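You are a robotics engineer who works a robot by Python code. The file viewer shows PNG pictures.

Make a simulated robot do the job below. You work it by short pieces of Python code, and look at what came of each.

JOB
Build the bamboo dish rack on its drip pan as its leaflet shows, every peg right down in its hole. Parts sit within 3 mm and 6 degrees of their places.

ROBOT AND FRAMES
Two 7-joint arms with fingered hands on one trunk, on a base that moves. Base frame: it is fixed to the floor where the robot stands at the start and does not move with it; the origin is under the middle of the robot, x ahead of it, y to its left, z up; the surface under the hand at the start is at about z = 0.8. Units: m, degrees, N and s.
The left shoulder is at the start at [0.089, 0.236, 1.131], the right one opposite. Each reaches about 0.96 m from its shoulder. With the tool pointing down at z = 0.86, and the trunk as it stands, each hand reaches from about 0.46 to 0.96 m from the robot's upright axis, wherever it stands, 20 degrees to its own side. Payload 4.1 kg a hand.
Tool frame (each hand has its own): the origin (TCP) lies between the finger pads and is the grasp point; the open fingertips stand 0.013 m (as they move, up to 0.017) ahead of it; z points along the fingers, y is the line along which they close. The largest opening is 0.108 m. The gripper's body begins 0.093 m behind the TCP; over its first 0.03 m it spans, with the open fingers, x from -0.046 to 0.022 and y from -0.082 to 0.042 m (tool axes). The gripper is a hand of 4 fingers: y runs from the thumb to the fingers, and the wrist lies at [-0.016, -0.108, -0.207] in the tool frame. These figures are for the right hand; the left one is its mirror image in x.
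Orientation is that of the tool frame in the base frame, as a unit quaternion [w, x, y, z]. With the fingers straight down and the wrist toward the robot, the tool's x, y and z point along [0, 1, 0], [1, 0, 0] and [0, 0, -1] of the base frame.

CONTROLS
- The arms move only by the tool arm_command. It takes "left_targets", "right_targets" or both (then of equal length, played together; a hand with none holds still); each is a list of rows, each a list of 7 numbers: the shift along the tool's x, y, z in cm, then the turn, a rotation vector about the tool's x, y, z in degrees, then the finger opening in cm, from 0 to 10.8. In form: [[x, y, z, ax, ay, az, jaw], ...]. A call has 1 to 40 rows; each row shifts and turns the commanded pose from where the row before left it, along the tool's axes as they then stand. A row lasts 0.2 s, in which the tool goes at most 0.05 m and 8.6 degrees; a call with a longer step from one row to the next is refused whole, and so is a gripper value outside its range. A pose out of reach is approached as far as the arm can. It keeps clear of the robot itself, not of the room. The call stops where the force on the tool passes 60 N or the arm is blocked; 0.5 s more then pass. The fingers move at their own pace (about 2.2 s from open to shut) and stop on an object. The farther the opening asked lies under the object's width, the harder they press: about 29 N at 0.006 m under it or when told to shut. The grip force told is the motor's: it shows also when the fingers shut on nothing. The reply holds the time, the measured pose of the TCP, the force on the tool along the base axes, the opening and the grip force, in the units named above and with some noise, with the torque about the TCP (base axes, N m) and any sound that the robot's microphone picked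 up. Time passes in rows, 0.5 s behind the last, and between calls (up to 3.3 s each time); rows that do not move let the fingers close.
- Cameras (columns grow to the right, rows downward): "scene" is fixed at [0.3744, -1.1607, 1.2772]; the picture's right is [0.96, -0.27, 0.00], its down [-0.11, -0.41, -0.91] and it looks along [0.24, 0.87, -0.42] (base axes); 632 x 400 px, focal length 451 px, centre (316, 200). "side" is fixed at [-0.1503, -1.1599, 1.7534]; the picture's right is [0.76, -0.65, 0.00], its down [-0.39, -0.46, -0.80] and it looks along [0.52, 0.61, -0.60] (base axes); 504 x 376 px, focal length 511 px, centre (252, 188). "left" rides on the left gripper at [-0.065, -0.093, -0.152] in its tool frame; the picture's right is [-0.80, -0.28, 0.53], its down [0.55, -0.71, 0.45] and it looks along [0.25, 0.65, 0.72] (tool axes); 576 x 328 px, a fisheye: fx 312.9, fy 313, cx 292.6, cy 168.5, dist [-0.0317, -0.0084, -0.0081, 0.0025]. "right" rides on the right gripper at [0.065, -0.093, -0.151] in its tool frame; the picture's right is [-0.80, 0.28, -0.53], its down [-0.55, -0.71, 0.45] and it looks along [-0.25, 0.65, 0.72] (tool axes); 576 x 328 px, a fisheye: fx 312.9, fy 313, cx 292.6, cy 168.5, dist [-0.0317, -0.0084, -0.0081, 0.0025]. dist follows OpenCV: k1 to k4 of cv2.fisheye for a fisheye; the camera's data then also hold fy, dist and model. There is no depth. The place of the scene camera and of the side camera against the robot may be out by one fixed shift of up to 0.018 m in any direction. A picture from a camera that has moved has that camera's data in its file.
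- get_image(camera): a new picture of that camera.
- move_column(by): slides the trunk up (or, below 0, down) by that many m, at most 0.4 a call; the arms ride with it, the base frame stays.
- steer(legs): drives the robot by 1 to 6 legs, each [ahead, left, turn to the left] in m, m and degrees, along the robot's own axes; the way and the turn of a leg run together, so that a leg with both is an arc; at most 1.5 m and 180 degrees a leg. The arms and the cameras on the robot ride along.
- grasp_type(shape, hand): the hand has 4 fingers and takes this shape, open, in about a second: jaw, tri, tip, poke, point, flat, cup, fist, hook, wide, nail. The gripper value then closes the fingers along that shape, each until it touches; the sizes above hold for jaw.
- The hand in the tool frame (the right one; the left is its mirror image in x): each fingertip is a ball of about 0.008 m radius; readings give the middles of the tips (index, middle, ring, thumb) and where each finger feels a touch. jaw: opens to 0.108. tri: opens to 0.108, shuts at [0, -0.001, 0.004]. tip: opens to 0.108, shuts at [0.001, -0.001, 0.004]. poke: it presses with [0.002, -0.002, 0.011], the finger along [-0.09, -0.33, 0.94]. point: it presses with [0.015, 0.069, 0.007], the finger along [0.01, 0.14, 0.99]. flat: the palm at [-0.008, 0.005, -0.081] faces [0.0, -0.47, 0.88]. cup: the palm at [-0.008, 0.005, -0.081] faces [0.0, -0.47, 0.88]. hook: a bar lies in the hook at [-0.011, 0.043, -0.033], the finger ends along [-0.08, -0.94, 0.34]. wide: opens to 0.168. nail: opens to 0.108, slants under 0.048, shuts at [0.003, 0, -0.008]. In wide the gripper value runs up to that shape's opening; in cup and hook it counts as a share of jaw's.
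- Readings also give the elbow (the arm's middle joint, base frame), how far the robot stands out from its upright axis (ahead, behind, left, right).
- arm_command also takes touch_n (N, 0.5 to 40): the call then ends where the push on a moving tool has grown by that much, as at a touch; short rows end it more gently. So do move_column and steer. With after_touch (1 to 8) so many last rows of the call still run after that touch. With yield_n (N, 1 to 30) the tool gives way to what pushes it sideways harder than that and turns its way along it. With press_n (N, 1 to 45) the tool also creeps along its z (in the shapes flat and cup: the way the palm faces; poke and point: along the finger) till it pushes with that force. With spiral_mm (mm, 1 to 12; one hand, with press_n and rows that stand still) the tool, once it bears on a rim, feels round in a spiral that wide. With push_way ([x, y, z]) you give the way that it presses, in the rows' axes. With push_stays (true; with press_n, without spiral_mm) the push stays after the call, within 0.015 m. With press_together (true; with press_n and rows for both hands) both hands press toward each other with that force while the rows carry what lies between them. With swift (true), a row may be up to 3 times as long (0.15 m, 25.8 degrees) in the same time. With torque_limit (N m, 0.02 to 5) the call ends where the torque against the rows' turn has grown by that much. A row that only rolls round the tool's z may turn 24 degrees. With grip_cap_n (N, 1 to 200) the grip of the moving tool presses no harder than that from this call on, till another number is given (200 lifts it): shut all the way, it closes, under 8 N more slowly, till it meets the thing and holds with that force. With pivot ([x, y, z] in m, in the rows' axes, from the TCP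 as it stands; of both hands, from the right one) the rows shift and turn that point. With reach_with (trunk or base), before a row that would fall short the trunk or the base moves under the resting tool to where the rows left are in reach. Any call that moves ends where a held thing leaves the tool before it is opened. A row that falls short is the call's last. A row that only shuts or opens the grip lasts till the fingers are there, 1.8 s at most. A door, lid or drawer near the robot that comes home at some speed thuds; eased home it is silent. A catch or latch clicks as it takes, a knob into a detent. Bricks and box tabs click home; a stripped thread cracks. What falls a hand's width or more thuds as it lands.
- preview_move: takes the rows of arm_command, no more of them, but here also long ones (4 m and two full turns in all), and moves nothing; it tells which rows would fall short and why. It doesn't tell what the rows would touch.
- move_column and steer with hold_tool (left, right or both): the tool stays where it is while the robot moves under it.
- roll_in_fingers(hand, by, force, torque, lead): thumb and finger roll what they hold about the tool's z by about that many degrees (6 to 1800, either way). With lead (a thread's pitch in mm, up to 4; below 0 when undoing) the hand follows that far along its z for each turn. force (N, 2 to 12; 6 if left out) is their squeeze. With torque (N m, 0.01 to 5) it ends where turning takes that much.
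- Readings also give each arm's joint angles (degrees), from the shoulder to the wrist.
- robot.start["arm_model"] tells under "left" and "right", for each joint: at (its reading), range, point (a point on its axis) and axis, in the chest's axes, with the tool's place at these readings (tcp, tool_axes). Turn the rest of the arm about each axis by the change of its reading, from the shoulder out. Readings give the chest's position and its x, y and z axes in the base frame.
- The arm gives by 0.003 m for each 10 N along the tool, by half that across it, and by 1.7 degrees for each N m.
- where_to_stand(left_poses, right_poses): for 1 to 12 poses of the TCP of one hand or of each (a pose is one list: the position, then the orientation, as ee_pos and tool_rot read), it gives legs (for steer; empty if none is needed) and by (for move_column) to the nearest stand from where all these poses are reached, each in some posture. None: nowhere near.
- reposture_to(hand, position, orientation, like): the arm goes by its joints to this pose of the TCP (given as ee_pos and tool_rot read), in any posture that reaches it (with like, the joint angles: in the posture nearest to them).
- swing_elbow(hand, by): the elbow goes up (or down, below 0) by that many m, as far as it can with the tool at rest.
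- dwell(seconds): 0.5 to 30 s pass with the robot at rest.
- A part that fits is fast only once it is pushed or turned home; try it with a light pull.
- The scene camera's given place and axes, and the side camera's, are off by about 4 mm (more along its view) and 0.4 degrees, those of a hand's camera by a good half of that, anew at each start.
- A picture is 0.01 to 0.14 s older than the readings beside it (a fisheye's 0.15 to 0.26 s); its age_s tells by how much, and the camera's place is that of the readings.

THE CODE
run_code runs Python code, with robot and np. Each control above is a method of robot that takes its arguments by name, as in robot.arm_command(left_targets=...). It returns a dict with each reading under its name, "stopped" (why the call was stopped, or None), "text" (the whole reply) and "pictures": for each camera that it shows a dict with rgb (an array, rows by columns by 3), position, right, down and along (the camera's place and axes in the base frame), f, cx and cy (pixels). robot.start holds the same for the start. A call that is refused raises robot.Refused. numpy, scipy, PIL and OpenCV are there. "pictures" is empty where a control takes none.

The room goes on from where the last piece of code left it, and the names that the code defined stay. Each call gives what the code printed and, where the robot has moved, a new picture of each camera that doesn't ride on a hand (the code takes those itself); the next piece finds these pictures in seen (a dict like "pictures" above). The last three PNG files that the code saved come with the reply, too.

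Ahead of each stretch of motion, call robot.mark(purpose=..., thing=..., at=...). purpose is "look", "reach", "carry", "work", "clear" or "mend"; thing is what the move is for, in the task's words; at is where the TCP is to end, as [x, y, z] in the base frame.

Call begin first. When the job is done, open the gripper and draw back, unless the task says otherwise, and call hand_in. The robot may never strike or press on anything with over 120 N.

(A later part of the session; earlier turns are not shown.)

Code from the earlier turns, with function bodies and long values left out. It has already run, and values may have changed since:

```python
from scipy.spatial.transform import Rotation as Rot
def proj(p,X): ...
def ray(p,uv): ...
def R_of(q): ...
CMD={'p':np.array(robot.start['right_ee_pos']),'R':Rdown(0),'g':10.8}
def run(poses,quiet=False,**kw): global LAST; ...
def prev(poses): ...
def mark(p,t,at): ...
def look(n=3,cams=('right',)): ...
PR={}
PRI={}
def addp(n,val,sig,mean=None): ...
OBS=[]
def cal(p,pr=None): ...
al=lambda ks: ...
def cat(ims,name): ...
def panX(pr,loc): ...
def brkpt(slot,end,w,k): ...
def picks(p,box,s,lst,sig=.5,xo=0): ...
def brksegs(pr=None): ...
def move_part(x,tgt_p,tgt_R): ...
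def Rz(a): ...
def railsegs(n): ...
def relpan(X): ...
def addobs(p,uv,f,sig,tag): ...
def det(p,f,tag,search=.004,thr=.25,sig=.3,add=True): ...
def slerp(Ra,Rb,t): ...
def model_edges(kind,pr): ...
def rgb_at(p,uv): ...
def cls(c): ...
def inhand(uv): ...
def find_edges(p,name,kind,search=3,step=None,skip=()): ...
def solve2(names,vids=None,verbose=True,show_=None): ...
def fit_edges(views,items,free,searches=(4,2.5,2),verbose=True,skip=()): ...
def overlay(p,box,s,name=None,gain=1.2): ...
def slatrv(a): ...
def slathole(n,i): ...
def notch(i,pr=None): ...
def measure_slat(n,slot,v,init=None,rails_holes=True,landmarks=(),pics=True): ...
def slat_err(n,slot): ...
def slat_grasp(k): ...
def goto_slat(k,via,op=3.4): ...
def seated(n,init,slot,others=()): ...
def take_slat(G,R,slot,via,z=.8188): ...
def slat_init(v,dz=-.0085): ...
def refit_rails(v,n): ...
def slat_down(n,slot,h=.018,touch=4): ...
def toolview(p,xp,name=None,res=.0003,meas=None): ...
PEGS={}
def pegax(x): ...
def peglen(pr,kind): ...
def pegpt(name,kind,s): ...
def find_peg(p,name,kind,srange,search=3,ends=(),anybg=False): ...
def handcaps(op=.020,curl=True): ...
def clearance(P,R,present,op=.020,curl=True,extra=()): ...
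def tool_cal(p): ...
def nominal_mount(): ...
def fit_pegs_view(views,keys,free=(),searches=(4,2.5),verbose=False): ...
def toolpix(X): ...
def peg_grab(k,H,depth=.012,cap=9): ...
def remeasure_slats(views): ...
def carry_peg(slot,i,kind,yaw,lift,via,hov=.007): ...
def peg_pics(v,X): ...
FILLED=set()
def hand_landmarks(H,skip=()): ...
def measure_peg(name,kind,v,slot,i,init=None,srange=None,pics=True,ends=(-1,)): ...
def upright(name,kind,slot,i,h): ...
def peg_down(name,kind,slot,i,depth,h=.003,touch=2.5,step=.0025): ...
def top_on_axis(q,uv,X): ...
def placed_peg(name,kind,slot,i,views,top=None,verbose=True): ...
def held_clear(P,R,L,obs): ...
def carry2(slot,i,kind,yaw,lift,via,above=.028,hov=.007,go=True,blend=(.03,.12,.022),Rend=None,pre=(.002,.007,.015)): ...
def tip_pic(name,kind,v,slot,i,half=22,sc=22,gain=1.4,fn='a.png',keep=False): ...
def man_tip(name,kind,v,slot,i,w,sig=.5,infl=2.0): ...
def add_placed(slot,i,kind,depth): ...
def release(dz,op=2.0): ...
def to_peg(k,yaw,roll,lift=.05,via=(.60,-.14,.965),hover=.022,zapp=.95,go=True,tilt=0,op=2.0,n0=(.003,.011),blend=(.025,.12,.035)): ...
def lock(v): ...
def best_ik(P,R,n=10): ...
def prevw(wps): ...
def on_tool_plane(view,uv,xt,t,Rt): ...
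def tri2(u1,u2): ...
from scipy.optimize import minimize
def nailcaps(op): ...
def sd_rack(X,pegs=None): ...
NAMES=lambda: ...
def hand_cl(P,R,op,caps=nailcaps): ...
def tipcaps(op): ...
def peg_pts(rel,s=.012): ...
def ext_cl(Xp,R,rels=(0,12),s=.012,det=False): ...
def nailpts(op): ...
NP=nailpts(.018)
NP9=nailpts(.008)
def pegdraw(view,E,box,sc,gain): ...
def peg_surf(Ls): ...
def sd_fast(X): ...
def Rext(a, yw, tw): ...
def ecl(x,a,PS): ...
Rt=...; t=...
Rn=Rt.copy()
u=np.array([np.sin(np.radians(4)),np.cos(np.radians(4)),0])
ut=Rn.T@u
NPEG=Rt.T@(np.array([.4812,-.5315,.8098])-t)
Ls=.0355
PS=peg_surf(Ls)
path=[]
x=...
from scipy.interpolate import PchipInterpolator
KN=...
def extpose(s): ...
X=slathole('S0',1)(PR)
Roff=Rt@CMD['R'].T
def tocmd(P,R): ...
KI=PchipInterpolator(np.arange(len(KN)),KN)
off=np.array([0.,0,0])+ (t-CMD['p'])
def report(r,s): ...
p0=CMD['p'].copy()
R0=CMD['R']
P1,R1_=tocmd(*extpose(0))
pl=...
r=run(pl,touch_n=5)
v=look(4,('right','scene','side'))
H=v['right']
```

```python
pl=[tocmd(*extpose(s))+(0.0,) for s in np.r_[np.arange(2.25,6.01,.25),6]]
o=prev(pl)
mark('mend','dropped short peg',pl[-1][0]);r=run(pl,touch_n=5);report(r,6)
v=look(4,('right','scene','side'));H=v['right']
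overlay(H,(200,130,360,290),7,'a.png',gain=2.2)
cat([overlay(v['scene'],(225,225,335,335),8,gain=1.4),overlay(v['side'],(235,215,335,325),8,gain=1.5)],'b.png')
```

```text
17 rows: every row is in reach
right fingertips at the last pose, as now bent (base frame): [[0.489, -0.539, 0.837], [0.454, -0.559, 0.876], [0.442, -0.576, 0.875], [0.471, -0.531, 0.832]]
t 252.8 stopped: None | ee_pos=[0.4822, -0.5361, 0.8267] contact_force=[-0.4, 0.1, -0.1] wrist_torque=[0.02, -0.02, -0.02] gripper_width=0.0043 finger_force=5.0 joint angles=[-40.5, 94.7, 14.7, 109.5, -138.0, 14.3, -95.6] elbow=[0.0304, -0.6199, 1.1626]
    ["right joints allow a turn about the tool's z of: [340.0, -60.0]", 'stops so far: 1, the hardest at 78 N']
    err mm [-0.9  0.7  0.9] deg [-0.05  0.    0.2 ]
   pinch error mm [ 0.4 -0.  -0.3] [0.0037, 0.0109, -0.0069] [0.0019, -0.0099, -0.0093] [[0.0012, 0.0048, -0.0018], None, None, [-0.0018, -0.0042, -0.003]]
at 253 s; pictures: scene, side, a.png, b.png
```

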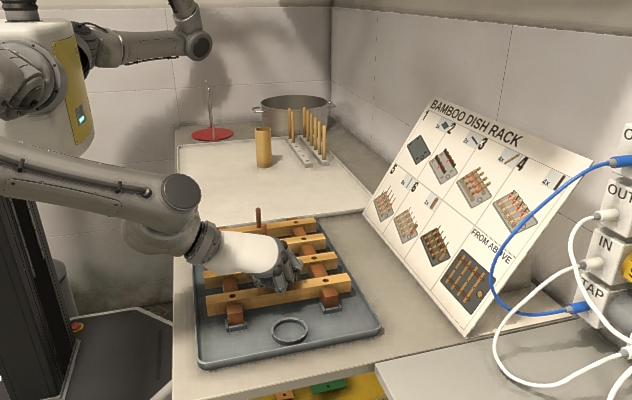

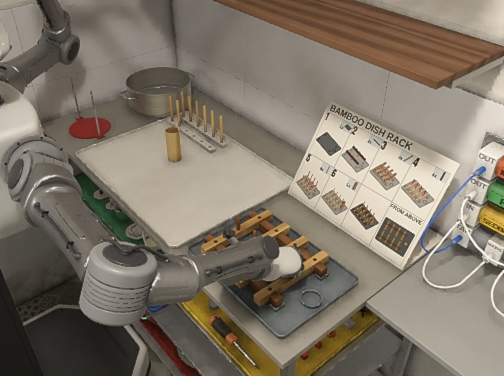

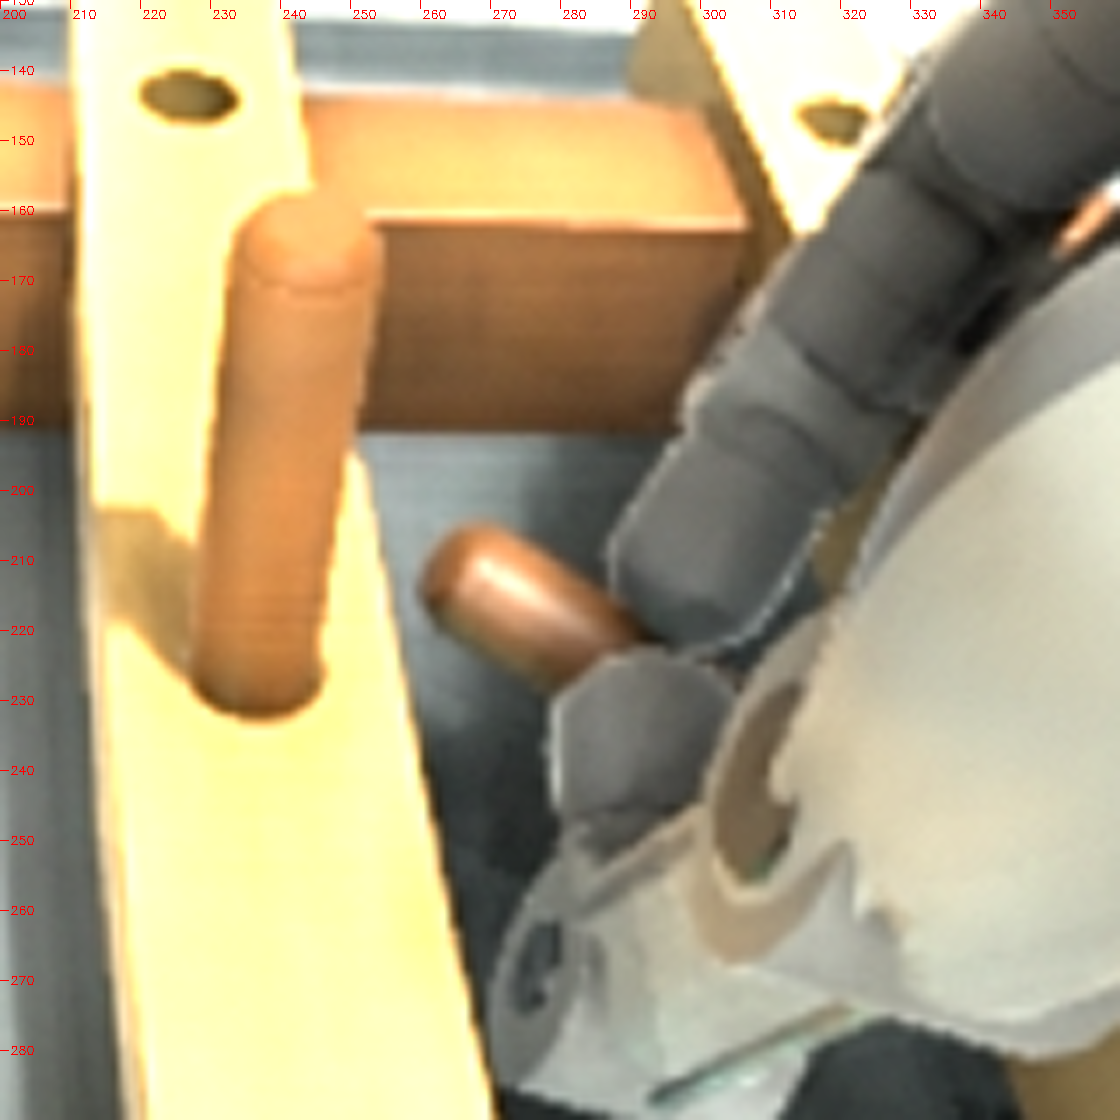

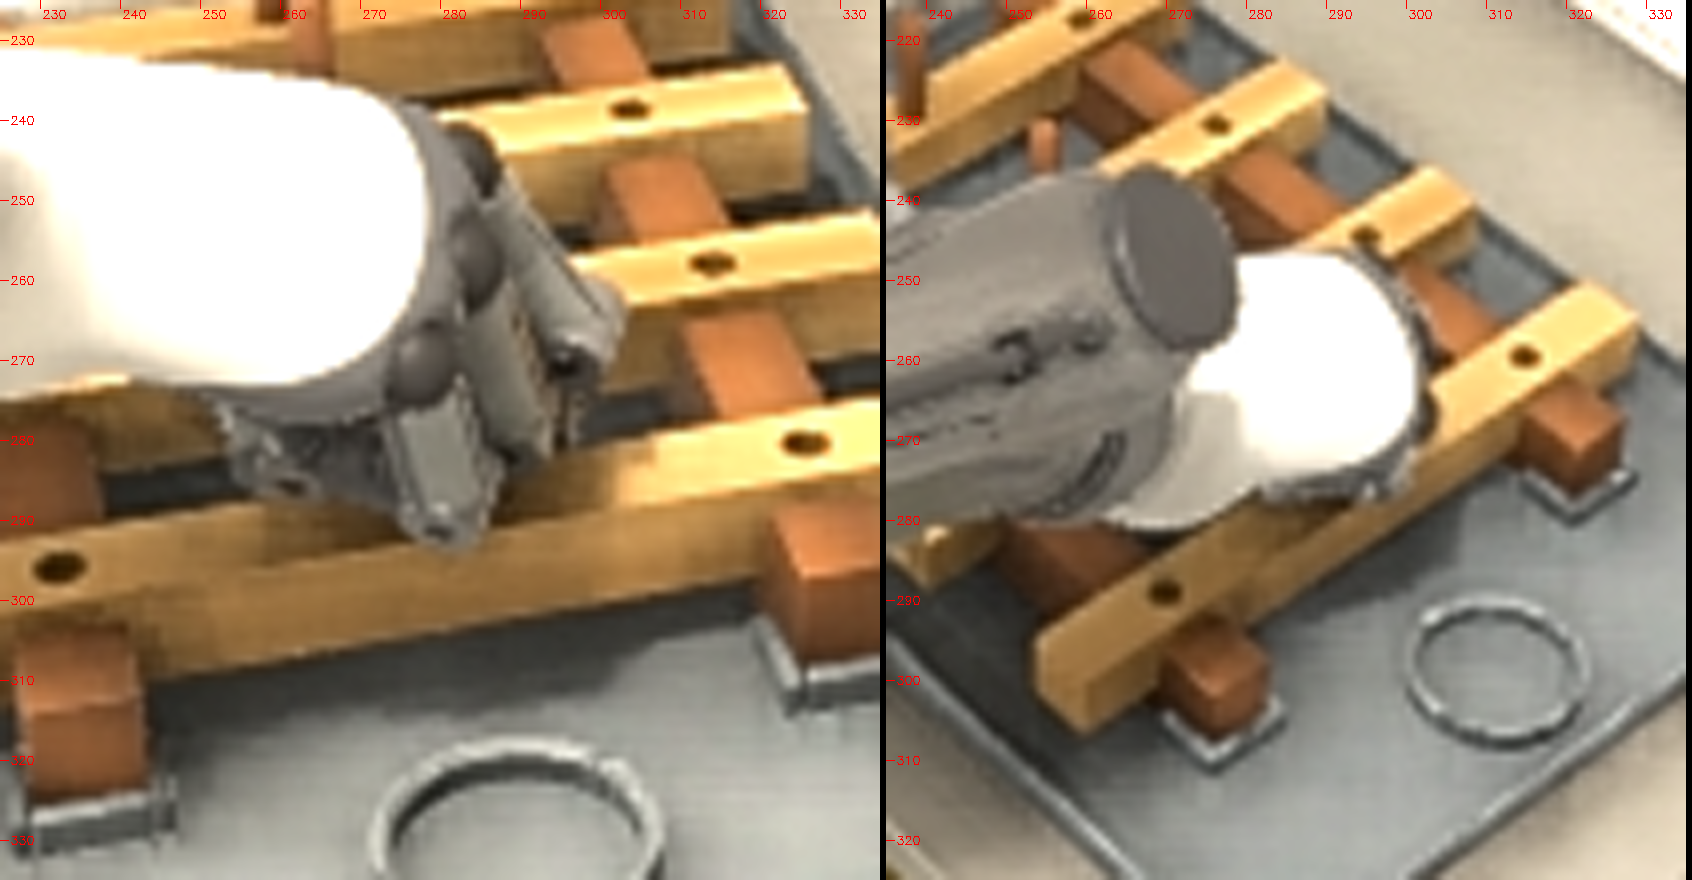

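```python
print(hand_landmarks(H));solve2([],[H['id']],True);t2,Rt2=tool_cal(H);q=cal(H)
for s in(.0245,.02,.015,.01): print(s,np.round(proj(q,t2+Rt2@(NPEG+ut*s)),1),np.round(t2+Rt2@(NPEG+ut*s),4))
pl=[tocmd(*extpose(s))+(0.0,) for s in np.r_[np.arange(6.25,9.01,.25),9.33,9.66,10]]
o=prev(pl)
```

```text
2
chi2 1.4 n 4
   v161 [-0.0008  0.0014 -0.0005  0.0181  0.0173  0.0338] +- [0.0004 0.0003 0.0008 0.0772 0.077  0.0773]
0.0245 [257.5 205.2] [ 0.4896 -0.5147  0.8414]
0.02 [263.6 209.7] [ 0.4882 -0.5184  0.8391]
0.015 [270.3 214.5] [ 0.4866 -0.5224  0.8366]
0.01 [277.  219.3] [ 0.485  -0.5265  0.8342]
15 rows: every row is in reach
right fingertips at the last pose, as now bent (base frame): [[0.49, -0.533, 0.868], [0.453, -0.565, 0.9], [0.444, -0.581, 0.894], [0.471, -0.527, 0.865]]
at 253 s; pictures: scene, side
```

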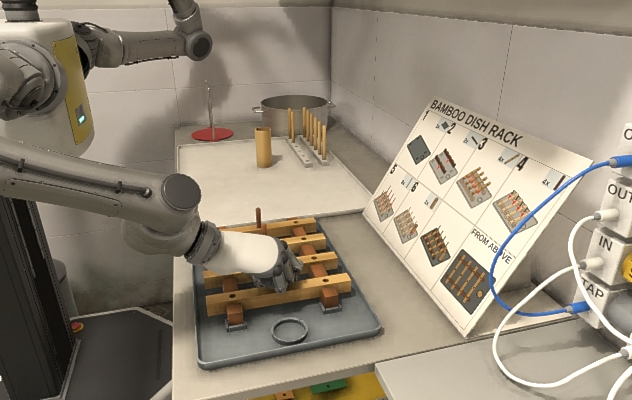

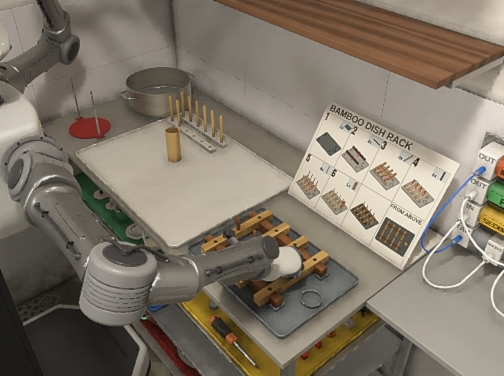

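```python
Ls=.0405;NPEG=np.array([.0016,0,-.0026]);PS=peg_surf(Ls);k=KI(6);x=k[1:].copy();print(np.round(np.array(ecl(x,30,PS))*1000,1));path=[]
for a,zmin in((30,830),(32,833),(34,836),(36,839.5),(38,843.5),(39,848),(40,854),(42,862)):
    xp=x.copy();x0=x.copy();x0[1]=zmin
    def f(z):
        h,p,fl,hf=ecl(z,a,PS);return -min(h*1000+.5,p*1000,fl*1000+1.5,4)+.004*(z[2]-xp[2])**2+.01*(z[3]-xp[3])**2+.004*(z[0]-xp[0])**2+.3*(z[1]-zmin)**2
    best=min((minimize(f,x0+d,method='Nelder-Mead',options=dict(maxfev=200,initial_simplex=x0+d+np.r_[np.zeros((1,4)),np.diag([2,1,4,3])])) for d in([0,0,0,0],[3,0,4,0])),key=lambda r:r.fun)
    x=best.x;path.append(np.r_[a,x]);print(a,np.round(x,1),np.round(np.array(ecl(x,a,PS))*1000,1))
```

```text
[ 1.6  1.6  1.6 17. ]
30 [-534.9  830.2  -16.2   -5.5] [ 1.4  1.9  1.4 16.8]
32 [-531.4  832.6  -14.6   -3. ] [ 1.5  2.   2.6 19.6]
34 [-531.4  834.6  -14.5   -3. ] [ 1.6  2.1  3.6 21.6]
36 [-527.5  838.5   -8.6   -1.9] [ 2.4  2.2  6.4 25.6]
38 [-523.1  843.7   -0.4    1.2] [ 2.5  3.  10.6 31.3]
39 [-522.9  848.    -6.5    1.8] [ 4.2  4.  14.4 35.7]
40 [-522.9  854.    -6.5    1.8] [ 8.4  4.1 19.9 41.6]
42 [-522.9  862.    -6.5    1.8] [ 8.5  4.4 27.  49.5]
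at 253 s; pictures: none, as the robot has not moved
```

```python
X=slathole('S0',1)(PR)+[0,-.0007,0]
K2=np.array([[30,481,-535.3,830.4,-17,-5.5],[32,481,-532.5,832.6,-15,-4],[34,481,-530.5,835,-13,-3],[36,481,-527.3,838.6,-9.5,-2],[38,481.5,-524.3,843.5,-7.5,-1],[39,482,-523.4,848.5,-7.5,0],[41,483.5,-523.5,857,-8.5,0],[45,485,-524.5,870,-11,0],[52,485,-528,885,-14,0],[61,483,-537,896,-18,0],[71,480,-551,901,-22,0],[81,476.5,-564,901,-24.5,0],[90,X[0]*1e3,X[1]*1e3,897,-25,0],[90,X[0]*1e3,X[1]*1e3,891.5,-25,0]])
KI2=PchipInterpolator(np.arange(len(K2)),K2)
def pose2(s):
    k=KI2(s);R=Rext(k[0],k[4],k[5]);return k[1:4]/1000-R@NPEG,R
for s in np.arange(0,13.1,.5):
    P,R=pose2(s);print(s,round((sd_rack(NP9[:,:3]@R.T+P)-NP9[:,3]).min()*1000,1),round(sd_rack(PS@R.T+P).min()*1000,1),end=' | ')
pl1=[tocmd(*pose2(s))+(0.0,) for s in np.arange(.5,7.01,.5)]
pl2=[tocmd(*pose2(s))+(0.0,) for s in np.r_[np.arange(7.5,13.01,.5),13,13,13]]
o=prev(pl1+pl2)
mark('mend','dropped short peg',pl2[-1][0]);r=run(pl1,touch_n=5);print(r['right_fingertips'][0],r['right_fingertips'][3],r.get('right_touch'))
if not r['stopped']:
    r=run(pl2);print(r['right_fingertips'][0],r['right_fingertips'][3],r.get('right_touch'))
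v=look(5,('right','scene','side'));H=v['right']
overlay(H,(150,100,400,328),5,'a.png',gain=1.6)
cat([overlay(v['scene'],(225,225,335,335),8,gain=1.2),overlay(v['side'],(235,215,335,325),8,gain=1.3)],'b.png')
```

```text
0.0 1.6 1.6 | 0.5 1.8 1.2 | 1.0 1.8 1.2 | 1.5 1.8 1.8 | 2.0 1.7 1.2 | 2.5 1.7 0.7 | 3.0 1.6 2.0 | 3.5 1.3 1.0 | 4.0 1.6 2.2 | 4.5 2.3 3.0 | 5.0 4.4 3.5 | 5.5 7.6 3.8 | 6.0 7.6 4.2 | 6.5 7.5 4.7 | 7.0 7.8 5.4 | 7.5 8.8 8.9 | 8.0 11.0 13.2 | 8.5 16.8 16.1 | 9.0 23.8 18.1 | 9.5 31.3 19.1 | 10.0 38.2 19.2 | 10.5 35.8 18.6 | 11.0 33.6 18.3 | 11.5 29.8 16.9 | 12.0 26.4 14.5 | 12.5 24.5 12.0 | 13.0 22.5 9.0 | 29 rows: every row is in reach
right fingertips at the last pose, as now bent (base frame): [[0.481, -0.581, 0.892], [0.436, -0.616, 0.885], [0.428, -0.622, 0.868], [0.464, -0.57, 0.891]]
t 256.2 stopped: None | ee_pos=[0.486, -0.5246, 0.8655] contact_force=[-0.5, -0.7, -0.5] wrist_torque=[-0.04, 0.03, 0.0] gripper_width=0.003 finger_force=5.1 joint angles=[-29.4, 115.5, -13.2, 99.6, -129.1, -21.5, -81.2] elbow=[0.1101, -0.5931, 1.2622]
    ["right joints allow a turn about the tool's z of: [50.0, -130.0]", 'stops so far: 1, the hardest at 78 N']
    err mm [-0.7  0.6 -0.3] deg [0.04 0.21 0.21]
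[0.0029, 0.0084, -0.0068] [0.0019, -0.0099, -0.0093] [[-0.0009, 0.0055, -0.0008], None, None, [-0.0008, -0.0043, -0.0018]]
t 259.3 stopped: None | ee_pos=[0.4771, -0.5694, 0.8886] contact_force=[0.0, -0.2, 0.2] wrist_torque=[0.01, -0.01, -0.02] gripper_width=0.003 finger_force=5.2 joint angles=[-22.3, 96.7, -25.1, 86.7, -117.8, -49.7, -65.8] elbow=[0.0557, -0.6231, 1.1503]
    ["right joints allow a turn about the tool's z of: [100.0, -110.0]", 'stops so far: 1, the hardest at 78 N']
    err mm [-0.1  1.1  0.1] deg [-0.14  0.17  0.01]
[0.0029, 0.0084, -0.0068] [0.0019, -0.0099, -0.0093] [[-0.0007, 0.0051, -0.0007], None, None, [-0.0026, -0.0047, -0.0022]]
at 259 s; pictures: scene, side, a.png, b.png
```

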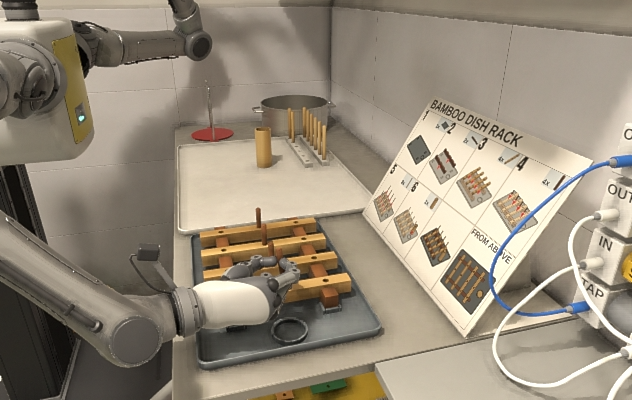

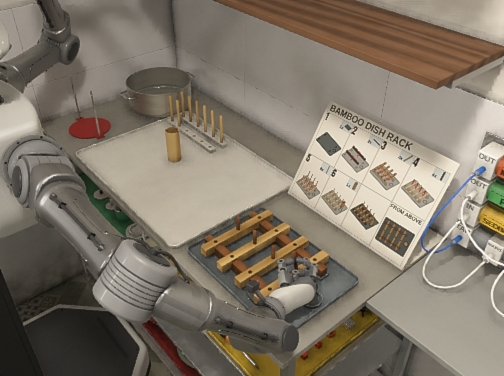

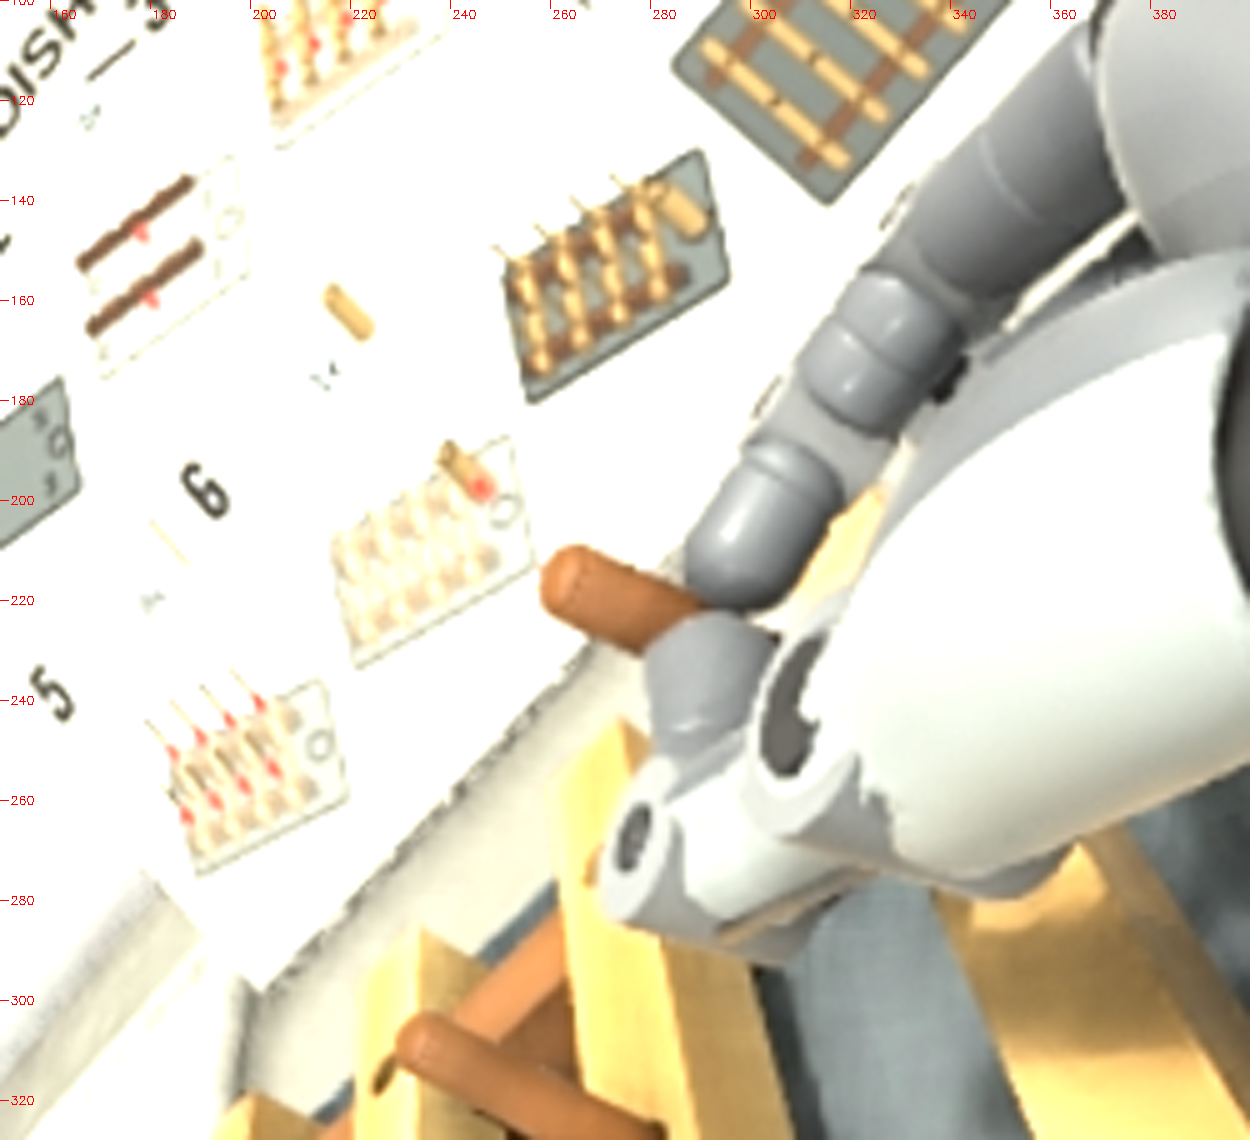

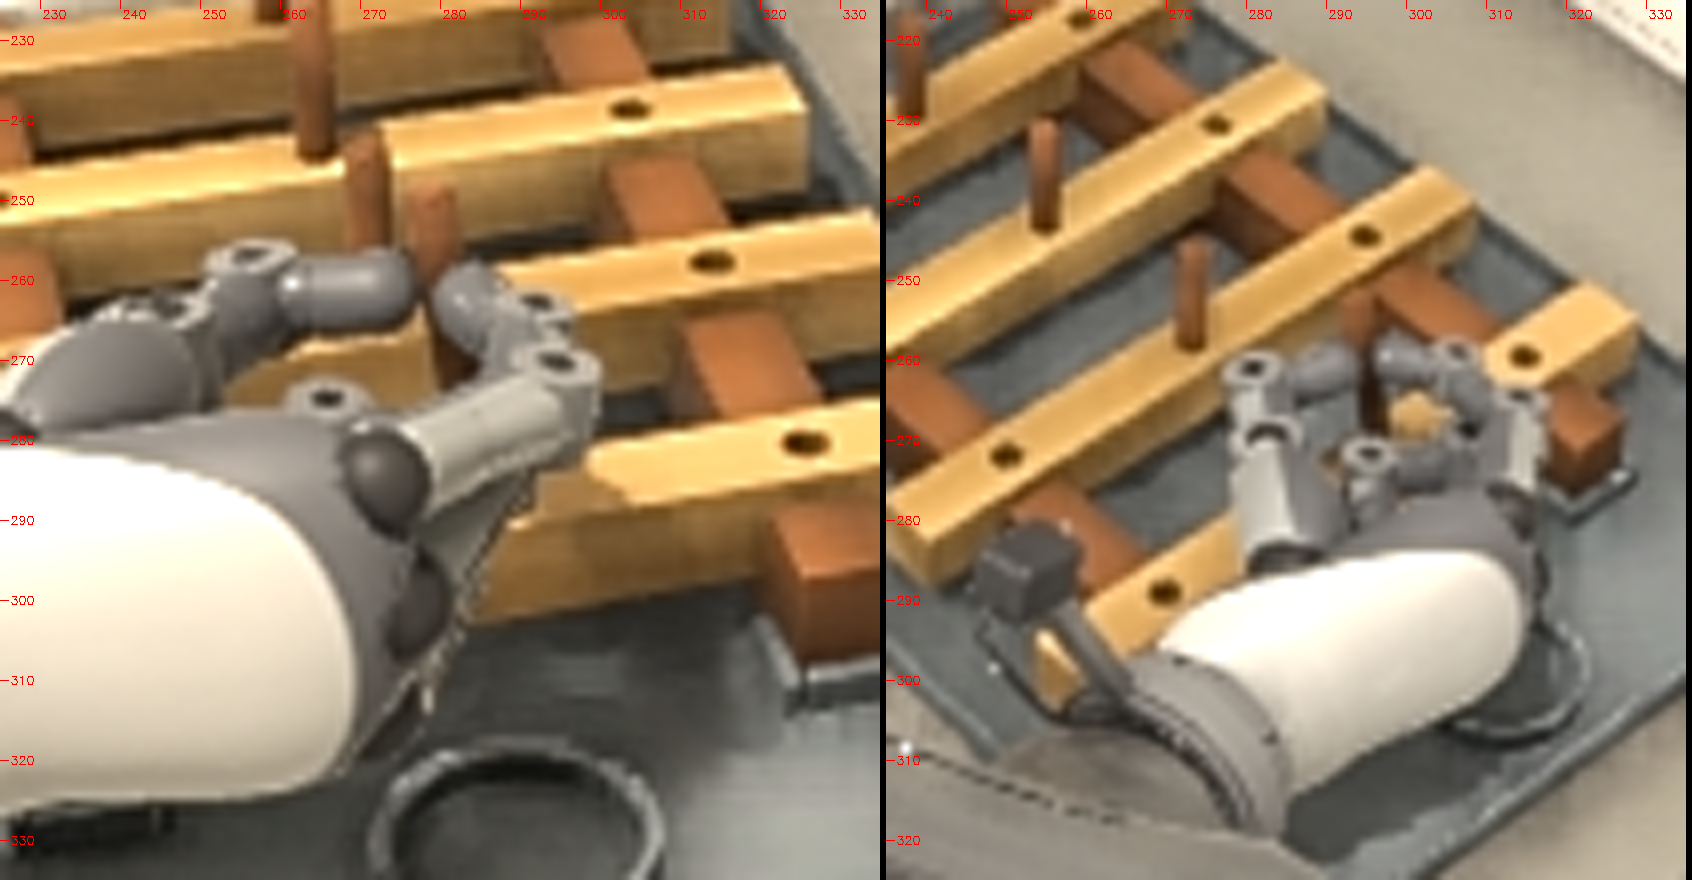

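```python
v=look(10,('right','scene','side'));H=v['right']
overlay(H,(245,195,325,250),18,'a.png',gain=1.3)
cat([overlay(v['scene'],(265,240,295,285),26,gain=1.7),overlay(v['side'],(280,240,310,285),26,gain=2)],'b.png')
```

```text
at 259 s; pictures: a.png, b.png
```

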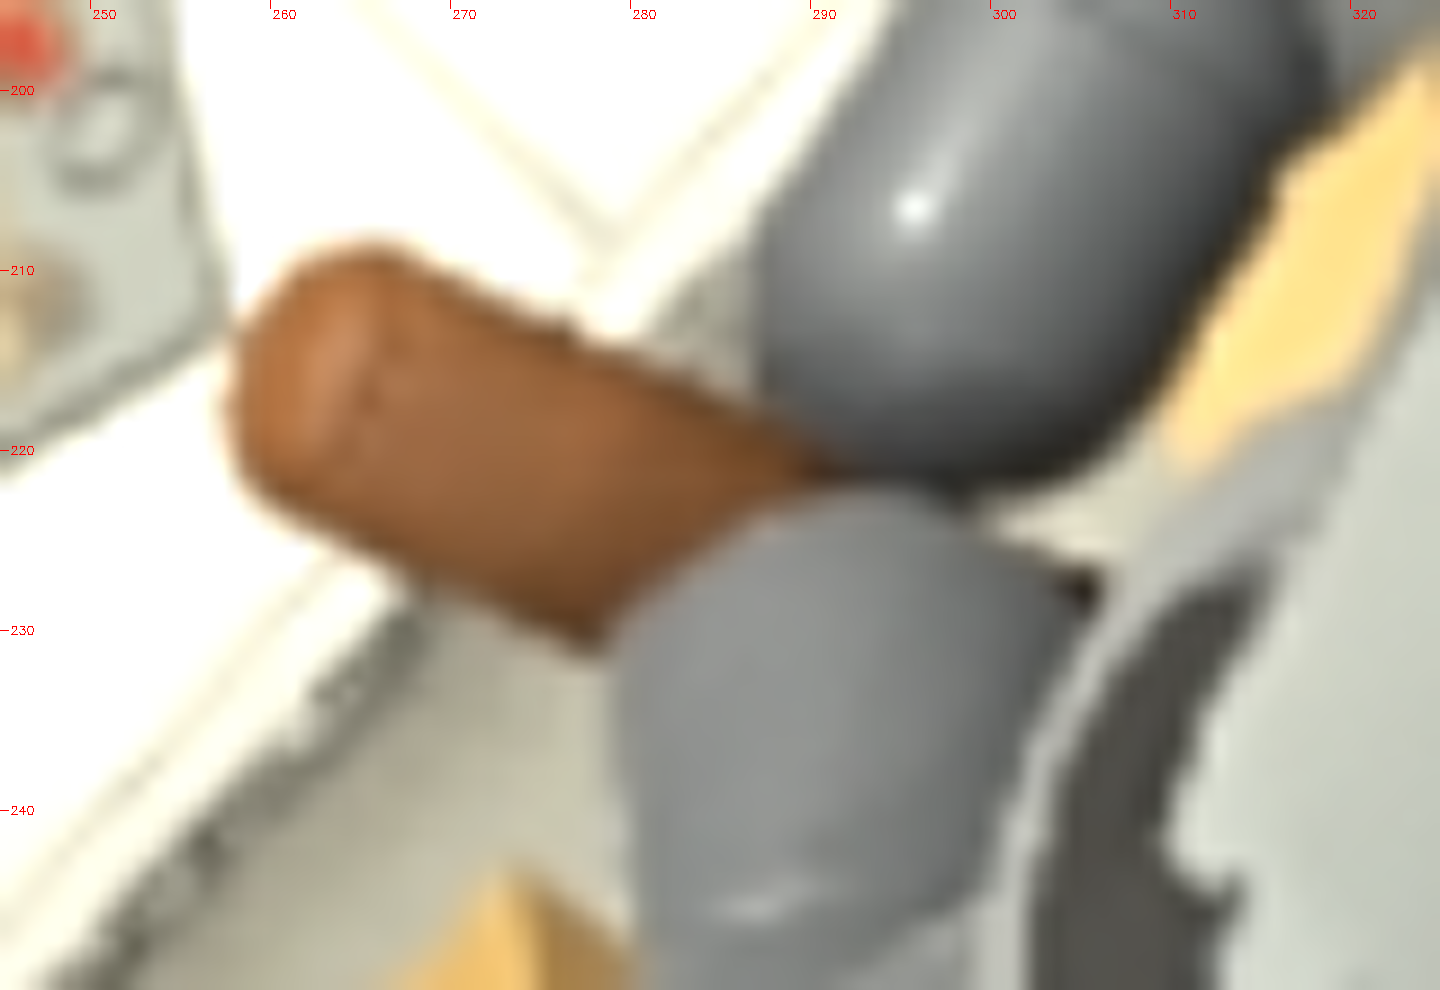

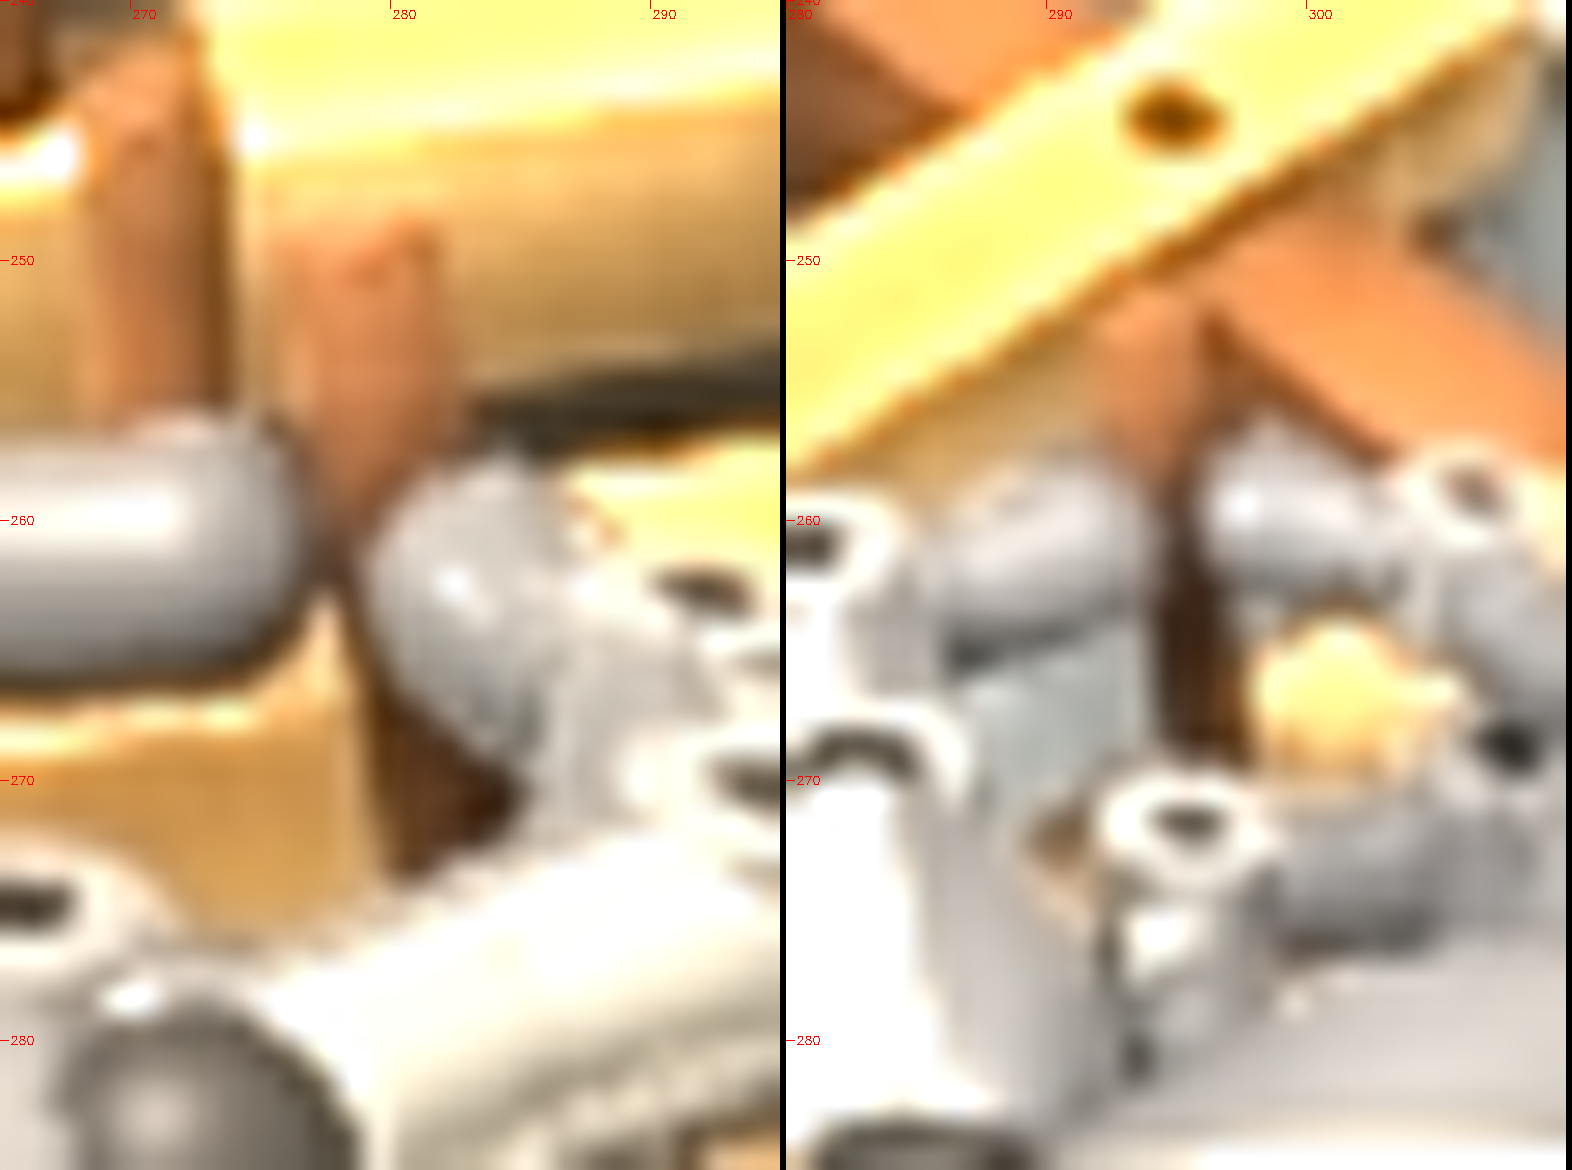

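```python
from scipy.optimize import least_squares
def rdir(q,uv):
    d=ray(q,uv);d=d[1] if isinstance(d,tuple) else d;return d/np.linalg.norm(d)
def remeasure(views,keys=('S0','S1','S2','S3'),skip=(),sp=.0008):
    for k in keys:
        PRI[k]=(PR[k].copy(),np.array([sp,sp,.0002,.03,.03,.3]))
        for p in views:
            OBS[:]=[o for o in OBS if not(o[0]==p['id'] and isinstance(o[4],tuple) and o[4][0]==k)]
            for i in range(3):
                if (int(k[1]),i) not in FILLED and (p['cam'],int(k[1]),i) not in skip and (int(k[1]),i) not in skip: det(p,slathole(k,i),(k,i),.003,thr=.3,sig=.35)
    solve2(list(keys),[p['id'] for p in views])
remeasure([v['scene'],v['side']],skip=[(0,1),('scene',0,0),('scene',1,0)])
def fit_axis(obs,x0,tops=(),r=.0045,hand=None,verbose=True):
    # obs: (view,box,scale,xoff,[(X,Y),..],sigma px)
    RY=[]
    for vw,box,s,xo,pts,sg in obs:
        q=cal(vw)
        for X_,Y_ in pts: RY.append((q['position'],rdir(q,(box[0]+(X_-xo)/s-.5,box[1]+Y_/s-.5)),sg/q['f'],vw['cam']=='right',0))
    for vw,box,s,xo,(X_,Y_),sg in tops:
        q=cal(vw);RY.append((q['position'],rdir(q,(box[0]+(X_-xo)/s-.5,box[1]+Y_/s-.5)),sg/q['f'],vw['cam']=='right',1))
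    def res(x):
        a=pegax(x);o=[]
        for c,d,sg,h,k in RY:
            c=c+x[5:8]*h;w=x[:3]-c;D=np.linalg.norm(w);n=np.cross(a,d);n/=np.linalg.norm(n)
            if k==0: o.append((abs(w@n)-r)/D/sg)
            else:
                up=np.cross(d,n);up*=np.sign(up@a);o.append((w@up+(r-.001)*abs(a@d))/D/sg)
        return np.r_[o,x[5:8]/.001]
    s=least_squares(res,np.r_[x0,0,0,0],x_scale=[.001]*3+[1,1]+[.001]*3,loss='soft_l1')
    C=np.linalg.inv(s.jac.T@s.jac);x=s.x;J=np.c_[np.eye(3),-.06*np.radians(1)*np.eye(3)[:,:2],np.zeros((3,3))]
    if verbose: print('fit',np.round(x,4),'res',np.round(s.fun,1),'tip sd mm',np.round(np.sqrt(np.diag(J@C@J.T))*1000,2),'lean sd',np.round(np.sqrt(np.diag(C))[3:5],1))
    return x[:5]
t,Rt=tool_cal(H)
x=fit_axis([(H,(245,195),18,0,[(450,268),(520,303),(620,347),(700,383),(1060,556),(290,524),(350,553),(470,605),(560,648)],.4),
 (v['scene'],(265,240),26,0,[(283,270),(292,370),(360,690),(378,790),(388,860),(443,260),(458,350),(468,410),(528,810)],.35),
 (v['side'],(280,240),26,786,[(1092,330),(1105,420),(1150,660),(1158,730),(1203,340),(1243,650),(1252,730)],.35)],np.r_[t+Rt@NPEG+[0,0,.02],-5,8],
 tops=[(H,(245,195),18,0,(248,318),.5),(v['scene'],(265,240),26,0,(365,218),.6),(v['side'],(280,240),26,786,(1145,283),.7)])
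addp('p01b',x,[.001]*3+[3,3]);PEGS['p01b']=(0,0,'S');B=pegpt('p01b','S',None)(PR);X=slathole('S0',1)(PR)
print('tip-hole',np.round((B-X)*1000,1),'axis in tool',np.round(Rt.T@pegax(x),3),'top in tool',np.round(Rt.T@(x[:3]-t),4),np.round(Rt.T@(x[:3]-pegax(x)*.02-t),4))
```

```text
scene ('S0', 2) [325.7 280.5] 0.56 [-0.4 -0.8  0. ]
   side ('S0', 0) [269.8 289.1] 0.50 [-0.2 -1.1  0. ]
   side ('S0', 2) [314.9 259.7] 0.47 [-0.  -1.5  0. ]
   scene ('S1', 2) [314.  257.8] 0.51 [0.2 0.9 0. ]
   side ('S1', 0) [250.1 272.1] 0.48 [-0.2  0.2  0. ]
   side ('S1', 2) [294.9 244.6] 0.46 [0.2 0.1 0. ]
   scene ('S2', 0) [223.7 250.2] 0.51 [0.1 0.1 0. ]
   scene ('S2', 2) [303.8 238.8] 0.48 [-0.1 -0.   0. ]
   side ('S2', 0) [232.1 256.4] 0.47 [0.2 0.4 0. ]
   side ('S2', 2) [276.4 230.8] 0.41 [ 0.3 -0.7  0. ]
   scene ('S3', 0) [220.9 232.1] 0.46 [0.2 0.6 0. ]
   scene ('S3', 2) [295.9 222.2] 0.39 [ 0.1 -0.3  0. ]
   side ('S3', 0) [215.7 241.7] 0.45 [0.2 0.4 0. ]
   side ('S3', 2) [259.4 217.5] 0.38 [-0.  -0.5  0. ]
chi2 2.1 n 28
   S0 [  0.4743  -0.5714   0.843   -0.0003   0.0003 -89.8789] +- [0.0004 0.0005 0.0002 0.03   0.03   0.2469]
   S1 [  0.474   -0.5007   0.8429   0.007   -0.0138 -89.9764] +- [0.0004 0.0005 0.0002 0.03   0.03   0.2533]
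   S2 [  0.4734  -0.4308   0.8428   0.0023   0.0041 -89.7848] +- [0.0004 0.0005 0.0002 0.03   0.03   0.2485]
   S3 [  0.4743  -0.3613   0.843   -0.0022   0.0179 -89.5187] +- [0.0004 0.0005 0.0002 0.03   0.03   0.2552]
fit [ 0.4743 -0.5674  0.913  -5.12    9.3339  0.0005  0.0014 -0.0002] res [ 1.3  1.   1.3  1.4  0.2  1.1  1.4  1.3  1.8  0.2  1.1 -0.4 -0.5 -0.3  0.4  0.4  0.4 -0.3  0.3  0.5 -0.1  0.3  0.6 -0.4 -0.9 -0.   0.4 -0.8  0.5  1.4 -0.2] tip sd mm [0.61 0.91 0.83] lean sd [0.8 0.9]
tip-hole [ 5.3 -5.6 11. ] axis in tool [ 0.988 -0.154 -0.019] top in tool [ 0.0223 -0.0036 -0.0025] [ 0.0026 -0.0006 -0.0022]
at 259 s; pictures: none, as the robot has not moved
```

```python
def upr(name,kind,X,h,dyaw=0):
    B=pegpt(name,kind,None)(PR);a=pegax(PR[name]);ax=np.cross(a,[0,0,1]);D=Rz(dyaw)@Rot.from_rotvec(ax/max(np.linalg.norm(ax),1e-9)*np.arccos(a[2])).as_matrix()
    return X+[0,0,h]+D@(CMD['p']-B),D@CMD['R']
def vis(W,rad,cam,Y):
    d=Y-cam;L=np.linalg.norm(d);d/=L;w=W-cam;s=w@d;m=s<L;return (np.linalg.norm(w[m]-np.outer(s[m],d),axis=1)-rad[m]).min()
off=t-CMD['p']
for dy in(-10,-5,0,5,10,15,20):
    P,R=upr('p01b','S',X,.004,dy);W=NP9[:,:3]@R.T+P+off
    o=[round(vis(W,NP9[:,3],cal(v[c])['position'],X+[0,0,z])*1000,1) for c in('side','scene') for z in(0,.005,.012)]
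    W2=NP[:,:3]@R.T+P+off-[0,0,.021];D=sd_rack(W2)-NP[:,3]
    print(dy,o,'bottom clearance',round(D.min()*1000,1),NAMES()[D.min(1).argmin()],round((W2[:,2]-NP[:,3]).min(),4),'wrist',np.round(P+R@[-.016,-.108,-.207]-[0,0,.021],3))
```

```text
-10 [np.float64(-0.7), np.float64(-0.7), np.float64(1.4), np.float64(-1.8), np.float64(-0.9), np.float64(-0.0)] bottom clearance 4.5 S0 0.815 wrist [ 0.248 -0.628  0.865]
-5 [np.float64(-0.9), np.float64(-0.7), np.float64(1.0), np.float64(-0.8), np.float64(-0.8), np.float64(-1.3)] bottom clearance 7.7 R2s 0.815 wrist [ 0.254 -0.647  0.865]
0 [np.float64(-1.7), np.float64(-1.1), np.float64(2.1), np.float64(-1.5), np.float64(-1.7), np.float64(-0.5)] bottom clearance 9.6 S0 0.815 wrist [ 0.261 -0.666  0.865]
5 [np.float64(0.5), np.float64(1.4), np.float64(3.3), np.float64(-1.1), np.float64(-1.6), np.float64(-1.1)] bottom clearance 11.1 S0 0.815 wrist [ 0.271 -0.684  0.865]
10 [np.float64(2.0), np.float64(3.3), np.float64(5.1), np.float64(-2.2), np.float64(-0.8), np.float64(-0.8)] bottom clearance 12.5 S0 0.815 wrist [ 0.281 -0.702  0.865]
15 [np.float64(-1.2), np.float64(-0.1), np.float64(3.4), np.float64(-3.3), np.float64(-0.7), np.float64(-0.5)] bottom clearance 12.6 S0 0.815 wrist [ 0.293 -0.718  0.865]
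20 [np.float64(-1.4), np.float64(-1.2), np.float64(0.2), np.float64(-2.8), np.float64(-1.3), np.float64(-1.1)] bottom clearance 12.6 S0 0.815 wrist [ 0.307 -0.733  0.865]
at 259 s; pictures: none, as the robot has not moved
```

```python
P,R=upr('p01b','S',X,.0045,9);p0,R0=CMD['p'].copy(),CMD['R']
pl=[(p0+(P-p0)*[a,a,b],slerp(R0,R,a),0.0) for a,b in((.15,.03),(.45,.2),(.75,.5),(.95,.85),(1,1),(1,1),(1,1))]
o=prev(pl+[(P-[0,0,.018],R,0.0)])
mark('mend','dropped short peg',P);r=run(pl);print(r['right_fingertips'][0],r['right_fingertips'][3],r.get('right_touch'))
v=look(10,('right','scene','side'));H=v['right']
overlay(H,(245,195,325,250),18,'a.png',gain=1.3)
cat([overlay(v['scene'],(265,245,295,290),26,gain=1.7),overlay(v['side'],(280,240,310,285),26,gain=2)],'b.png')
```

```text
8 rows: every row is in reach
right fingertips at the last pose, as now bent (base frame): [[0.479, -0.58, 0.866], [0.441, -0.621, 0.857], [0.432, -0.626, 0.84], [0.462, -0.572, 0.868]]
t 260.8 stopped: None | ee_pos=[0.4736, -0.5697, 0.8833] contact_force=[-0.4, 0.3, 0.0] wrist_torque=[0.01, -0.04, 0.04] gripper_width=0.003 finger_force=5.3 joint angles=[-12.8, 96.0, -31.0, 81.1, -134.7, -52.9, -42.2] elbow=[0.0709, -0.6243, 1.1438]
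    ["right joints allow a turn about the tool's z of: [40.0, -100.0]", 'stops so far: 1, the hardest at 78 N']
    err mm [-1.3  0.8  0.6] deg [-0.18  0.09  0.27]
[0.0029, 0.0084, -0.0068] [0.0019, -0.0099, -0.0093] [[-0.0003, 0.005, -0.0016], None, None, [-0.002, -0.0039, -0.0017]]
at 261 s; pictures: scene, side, a.png, b.png
```

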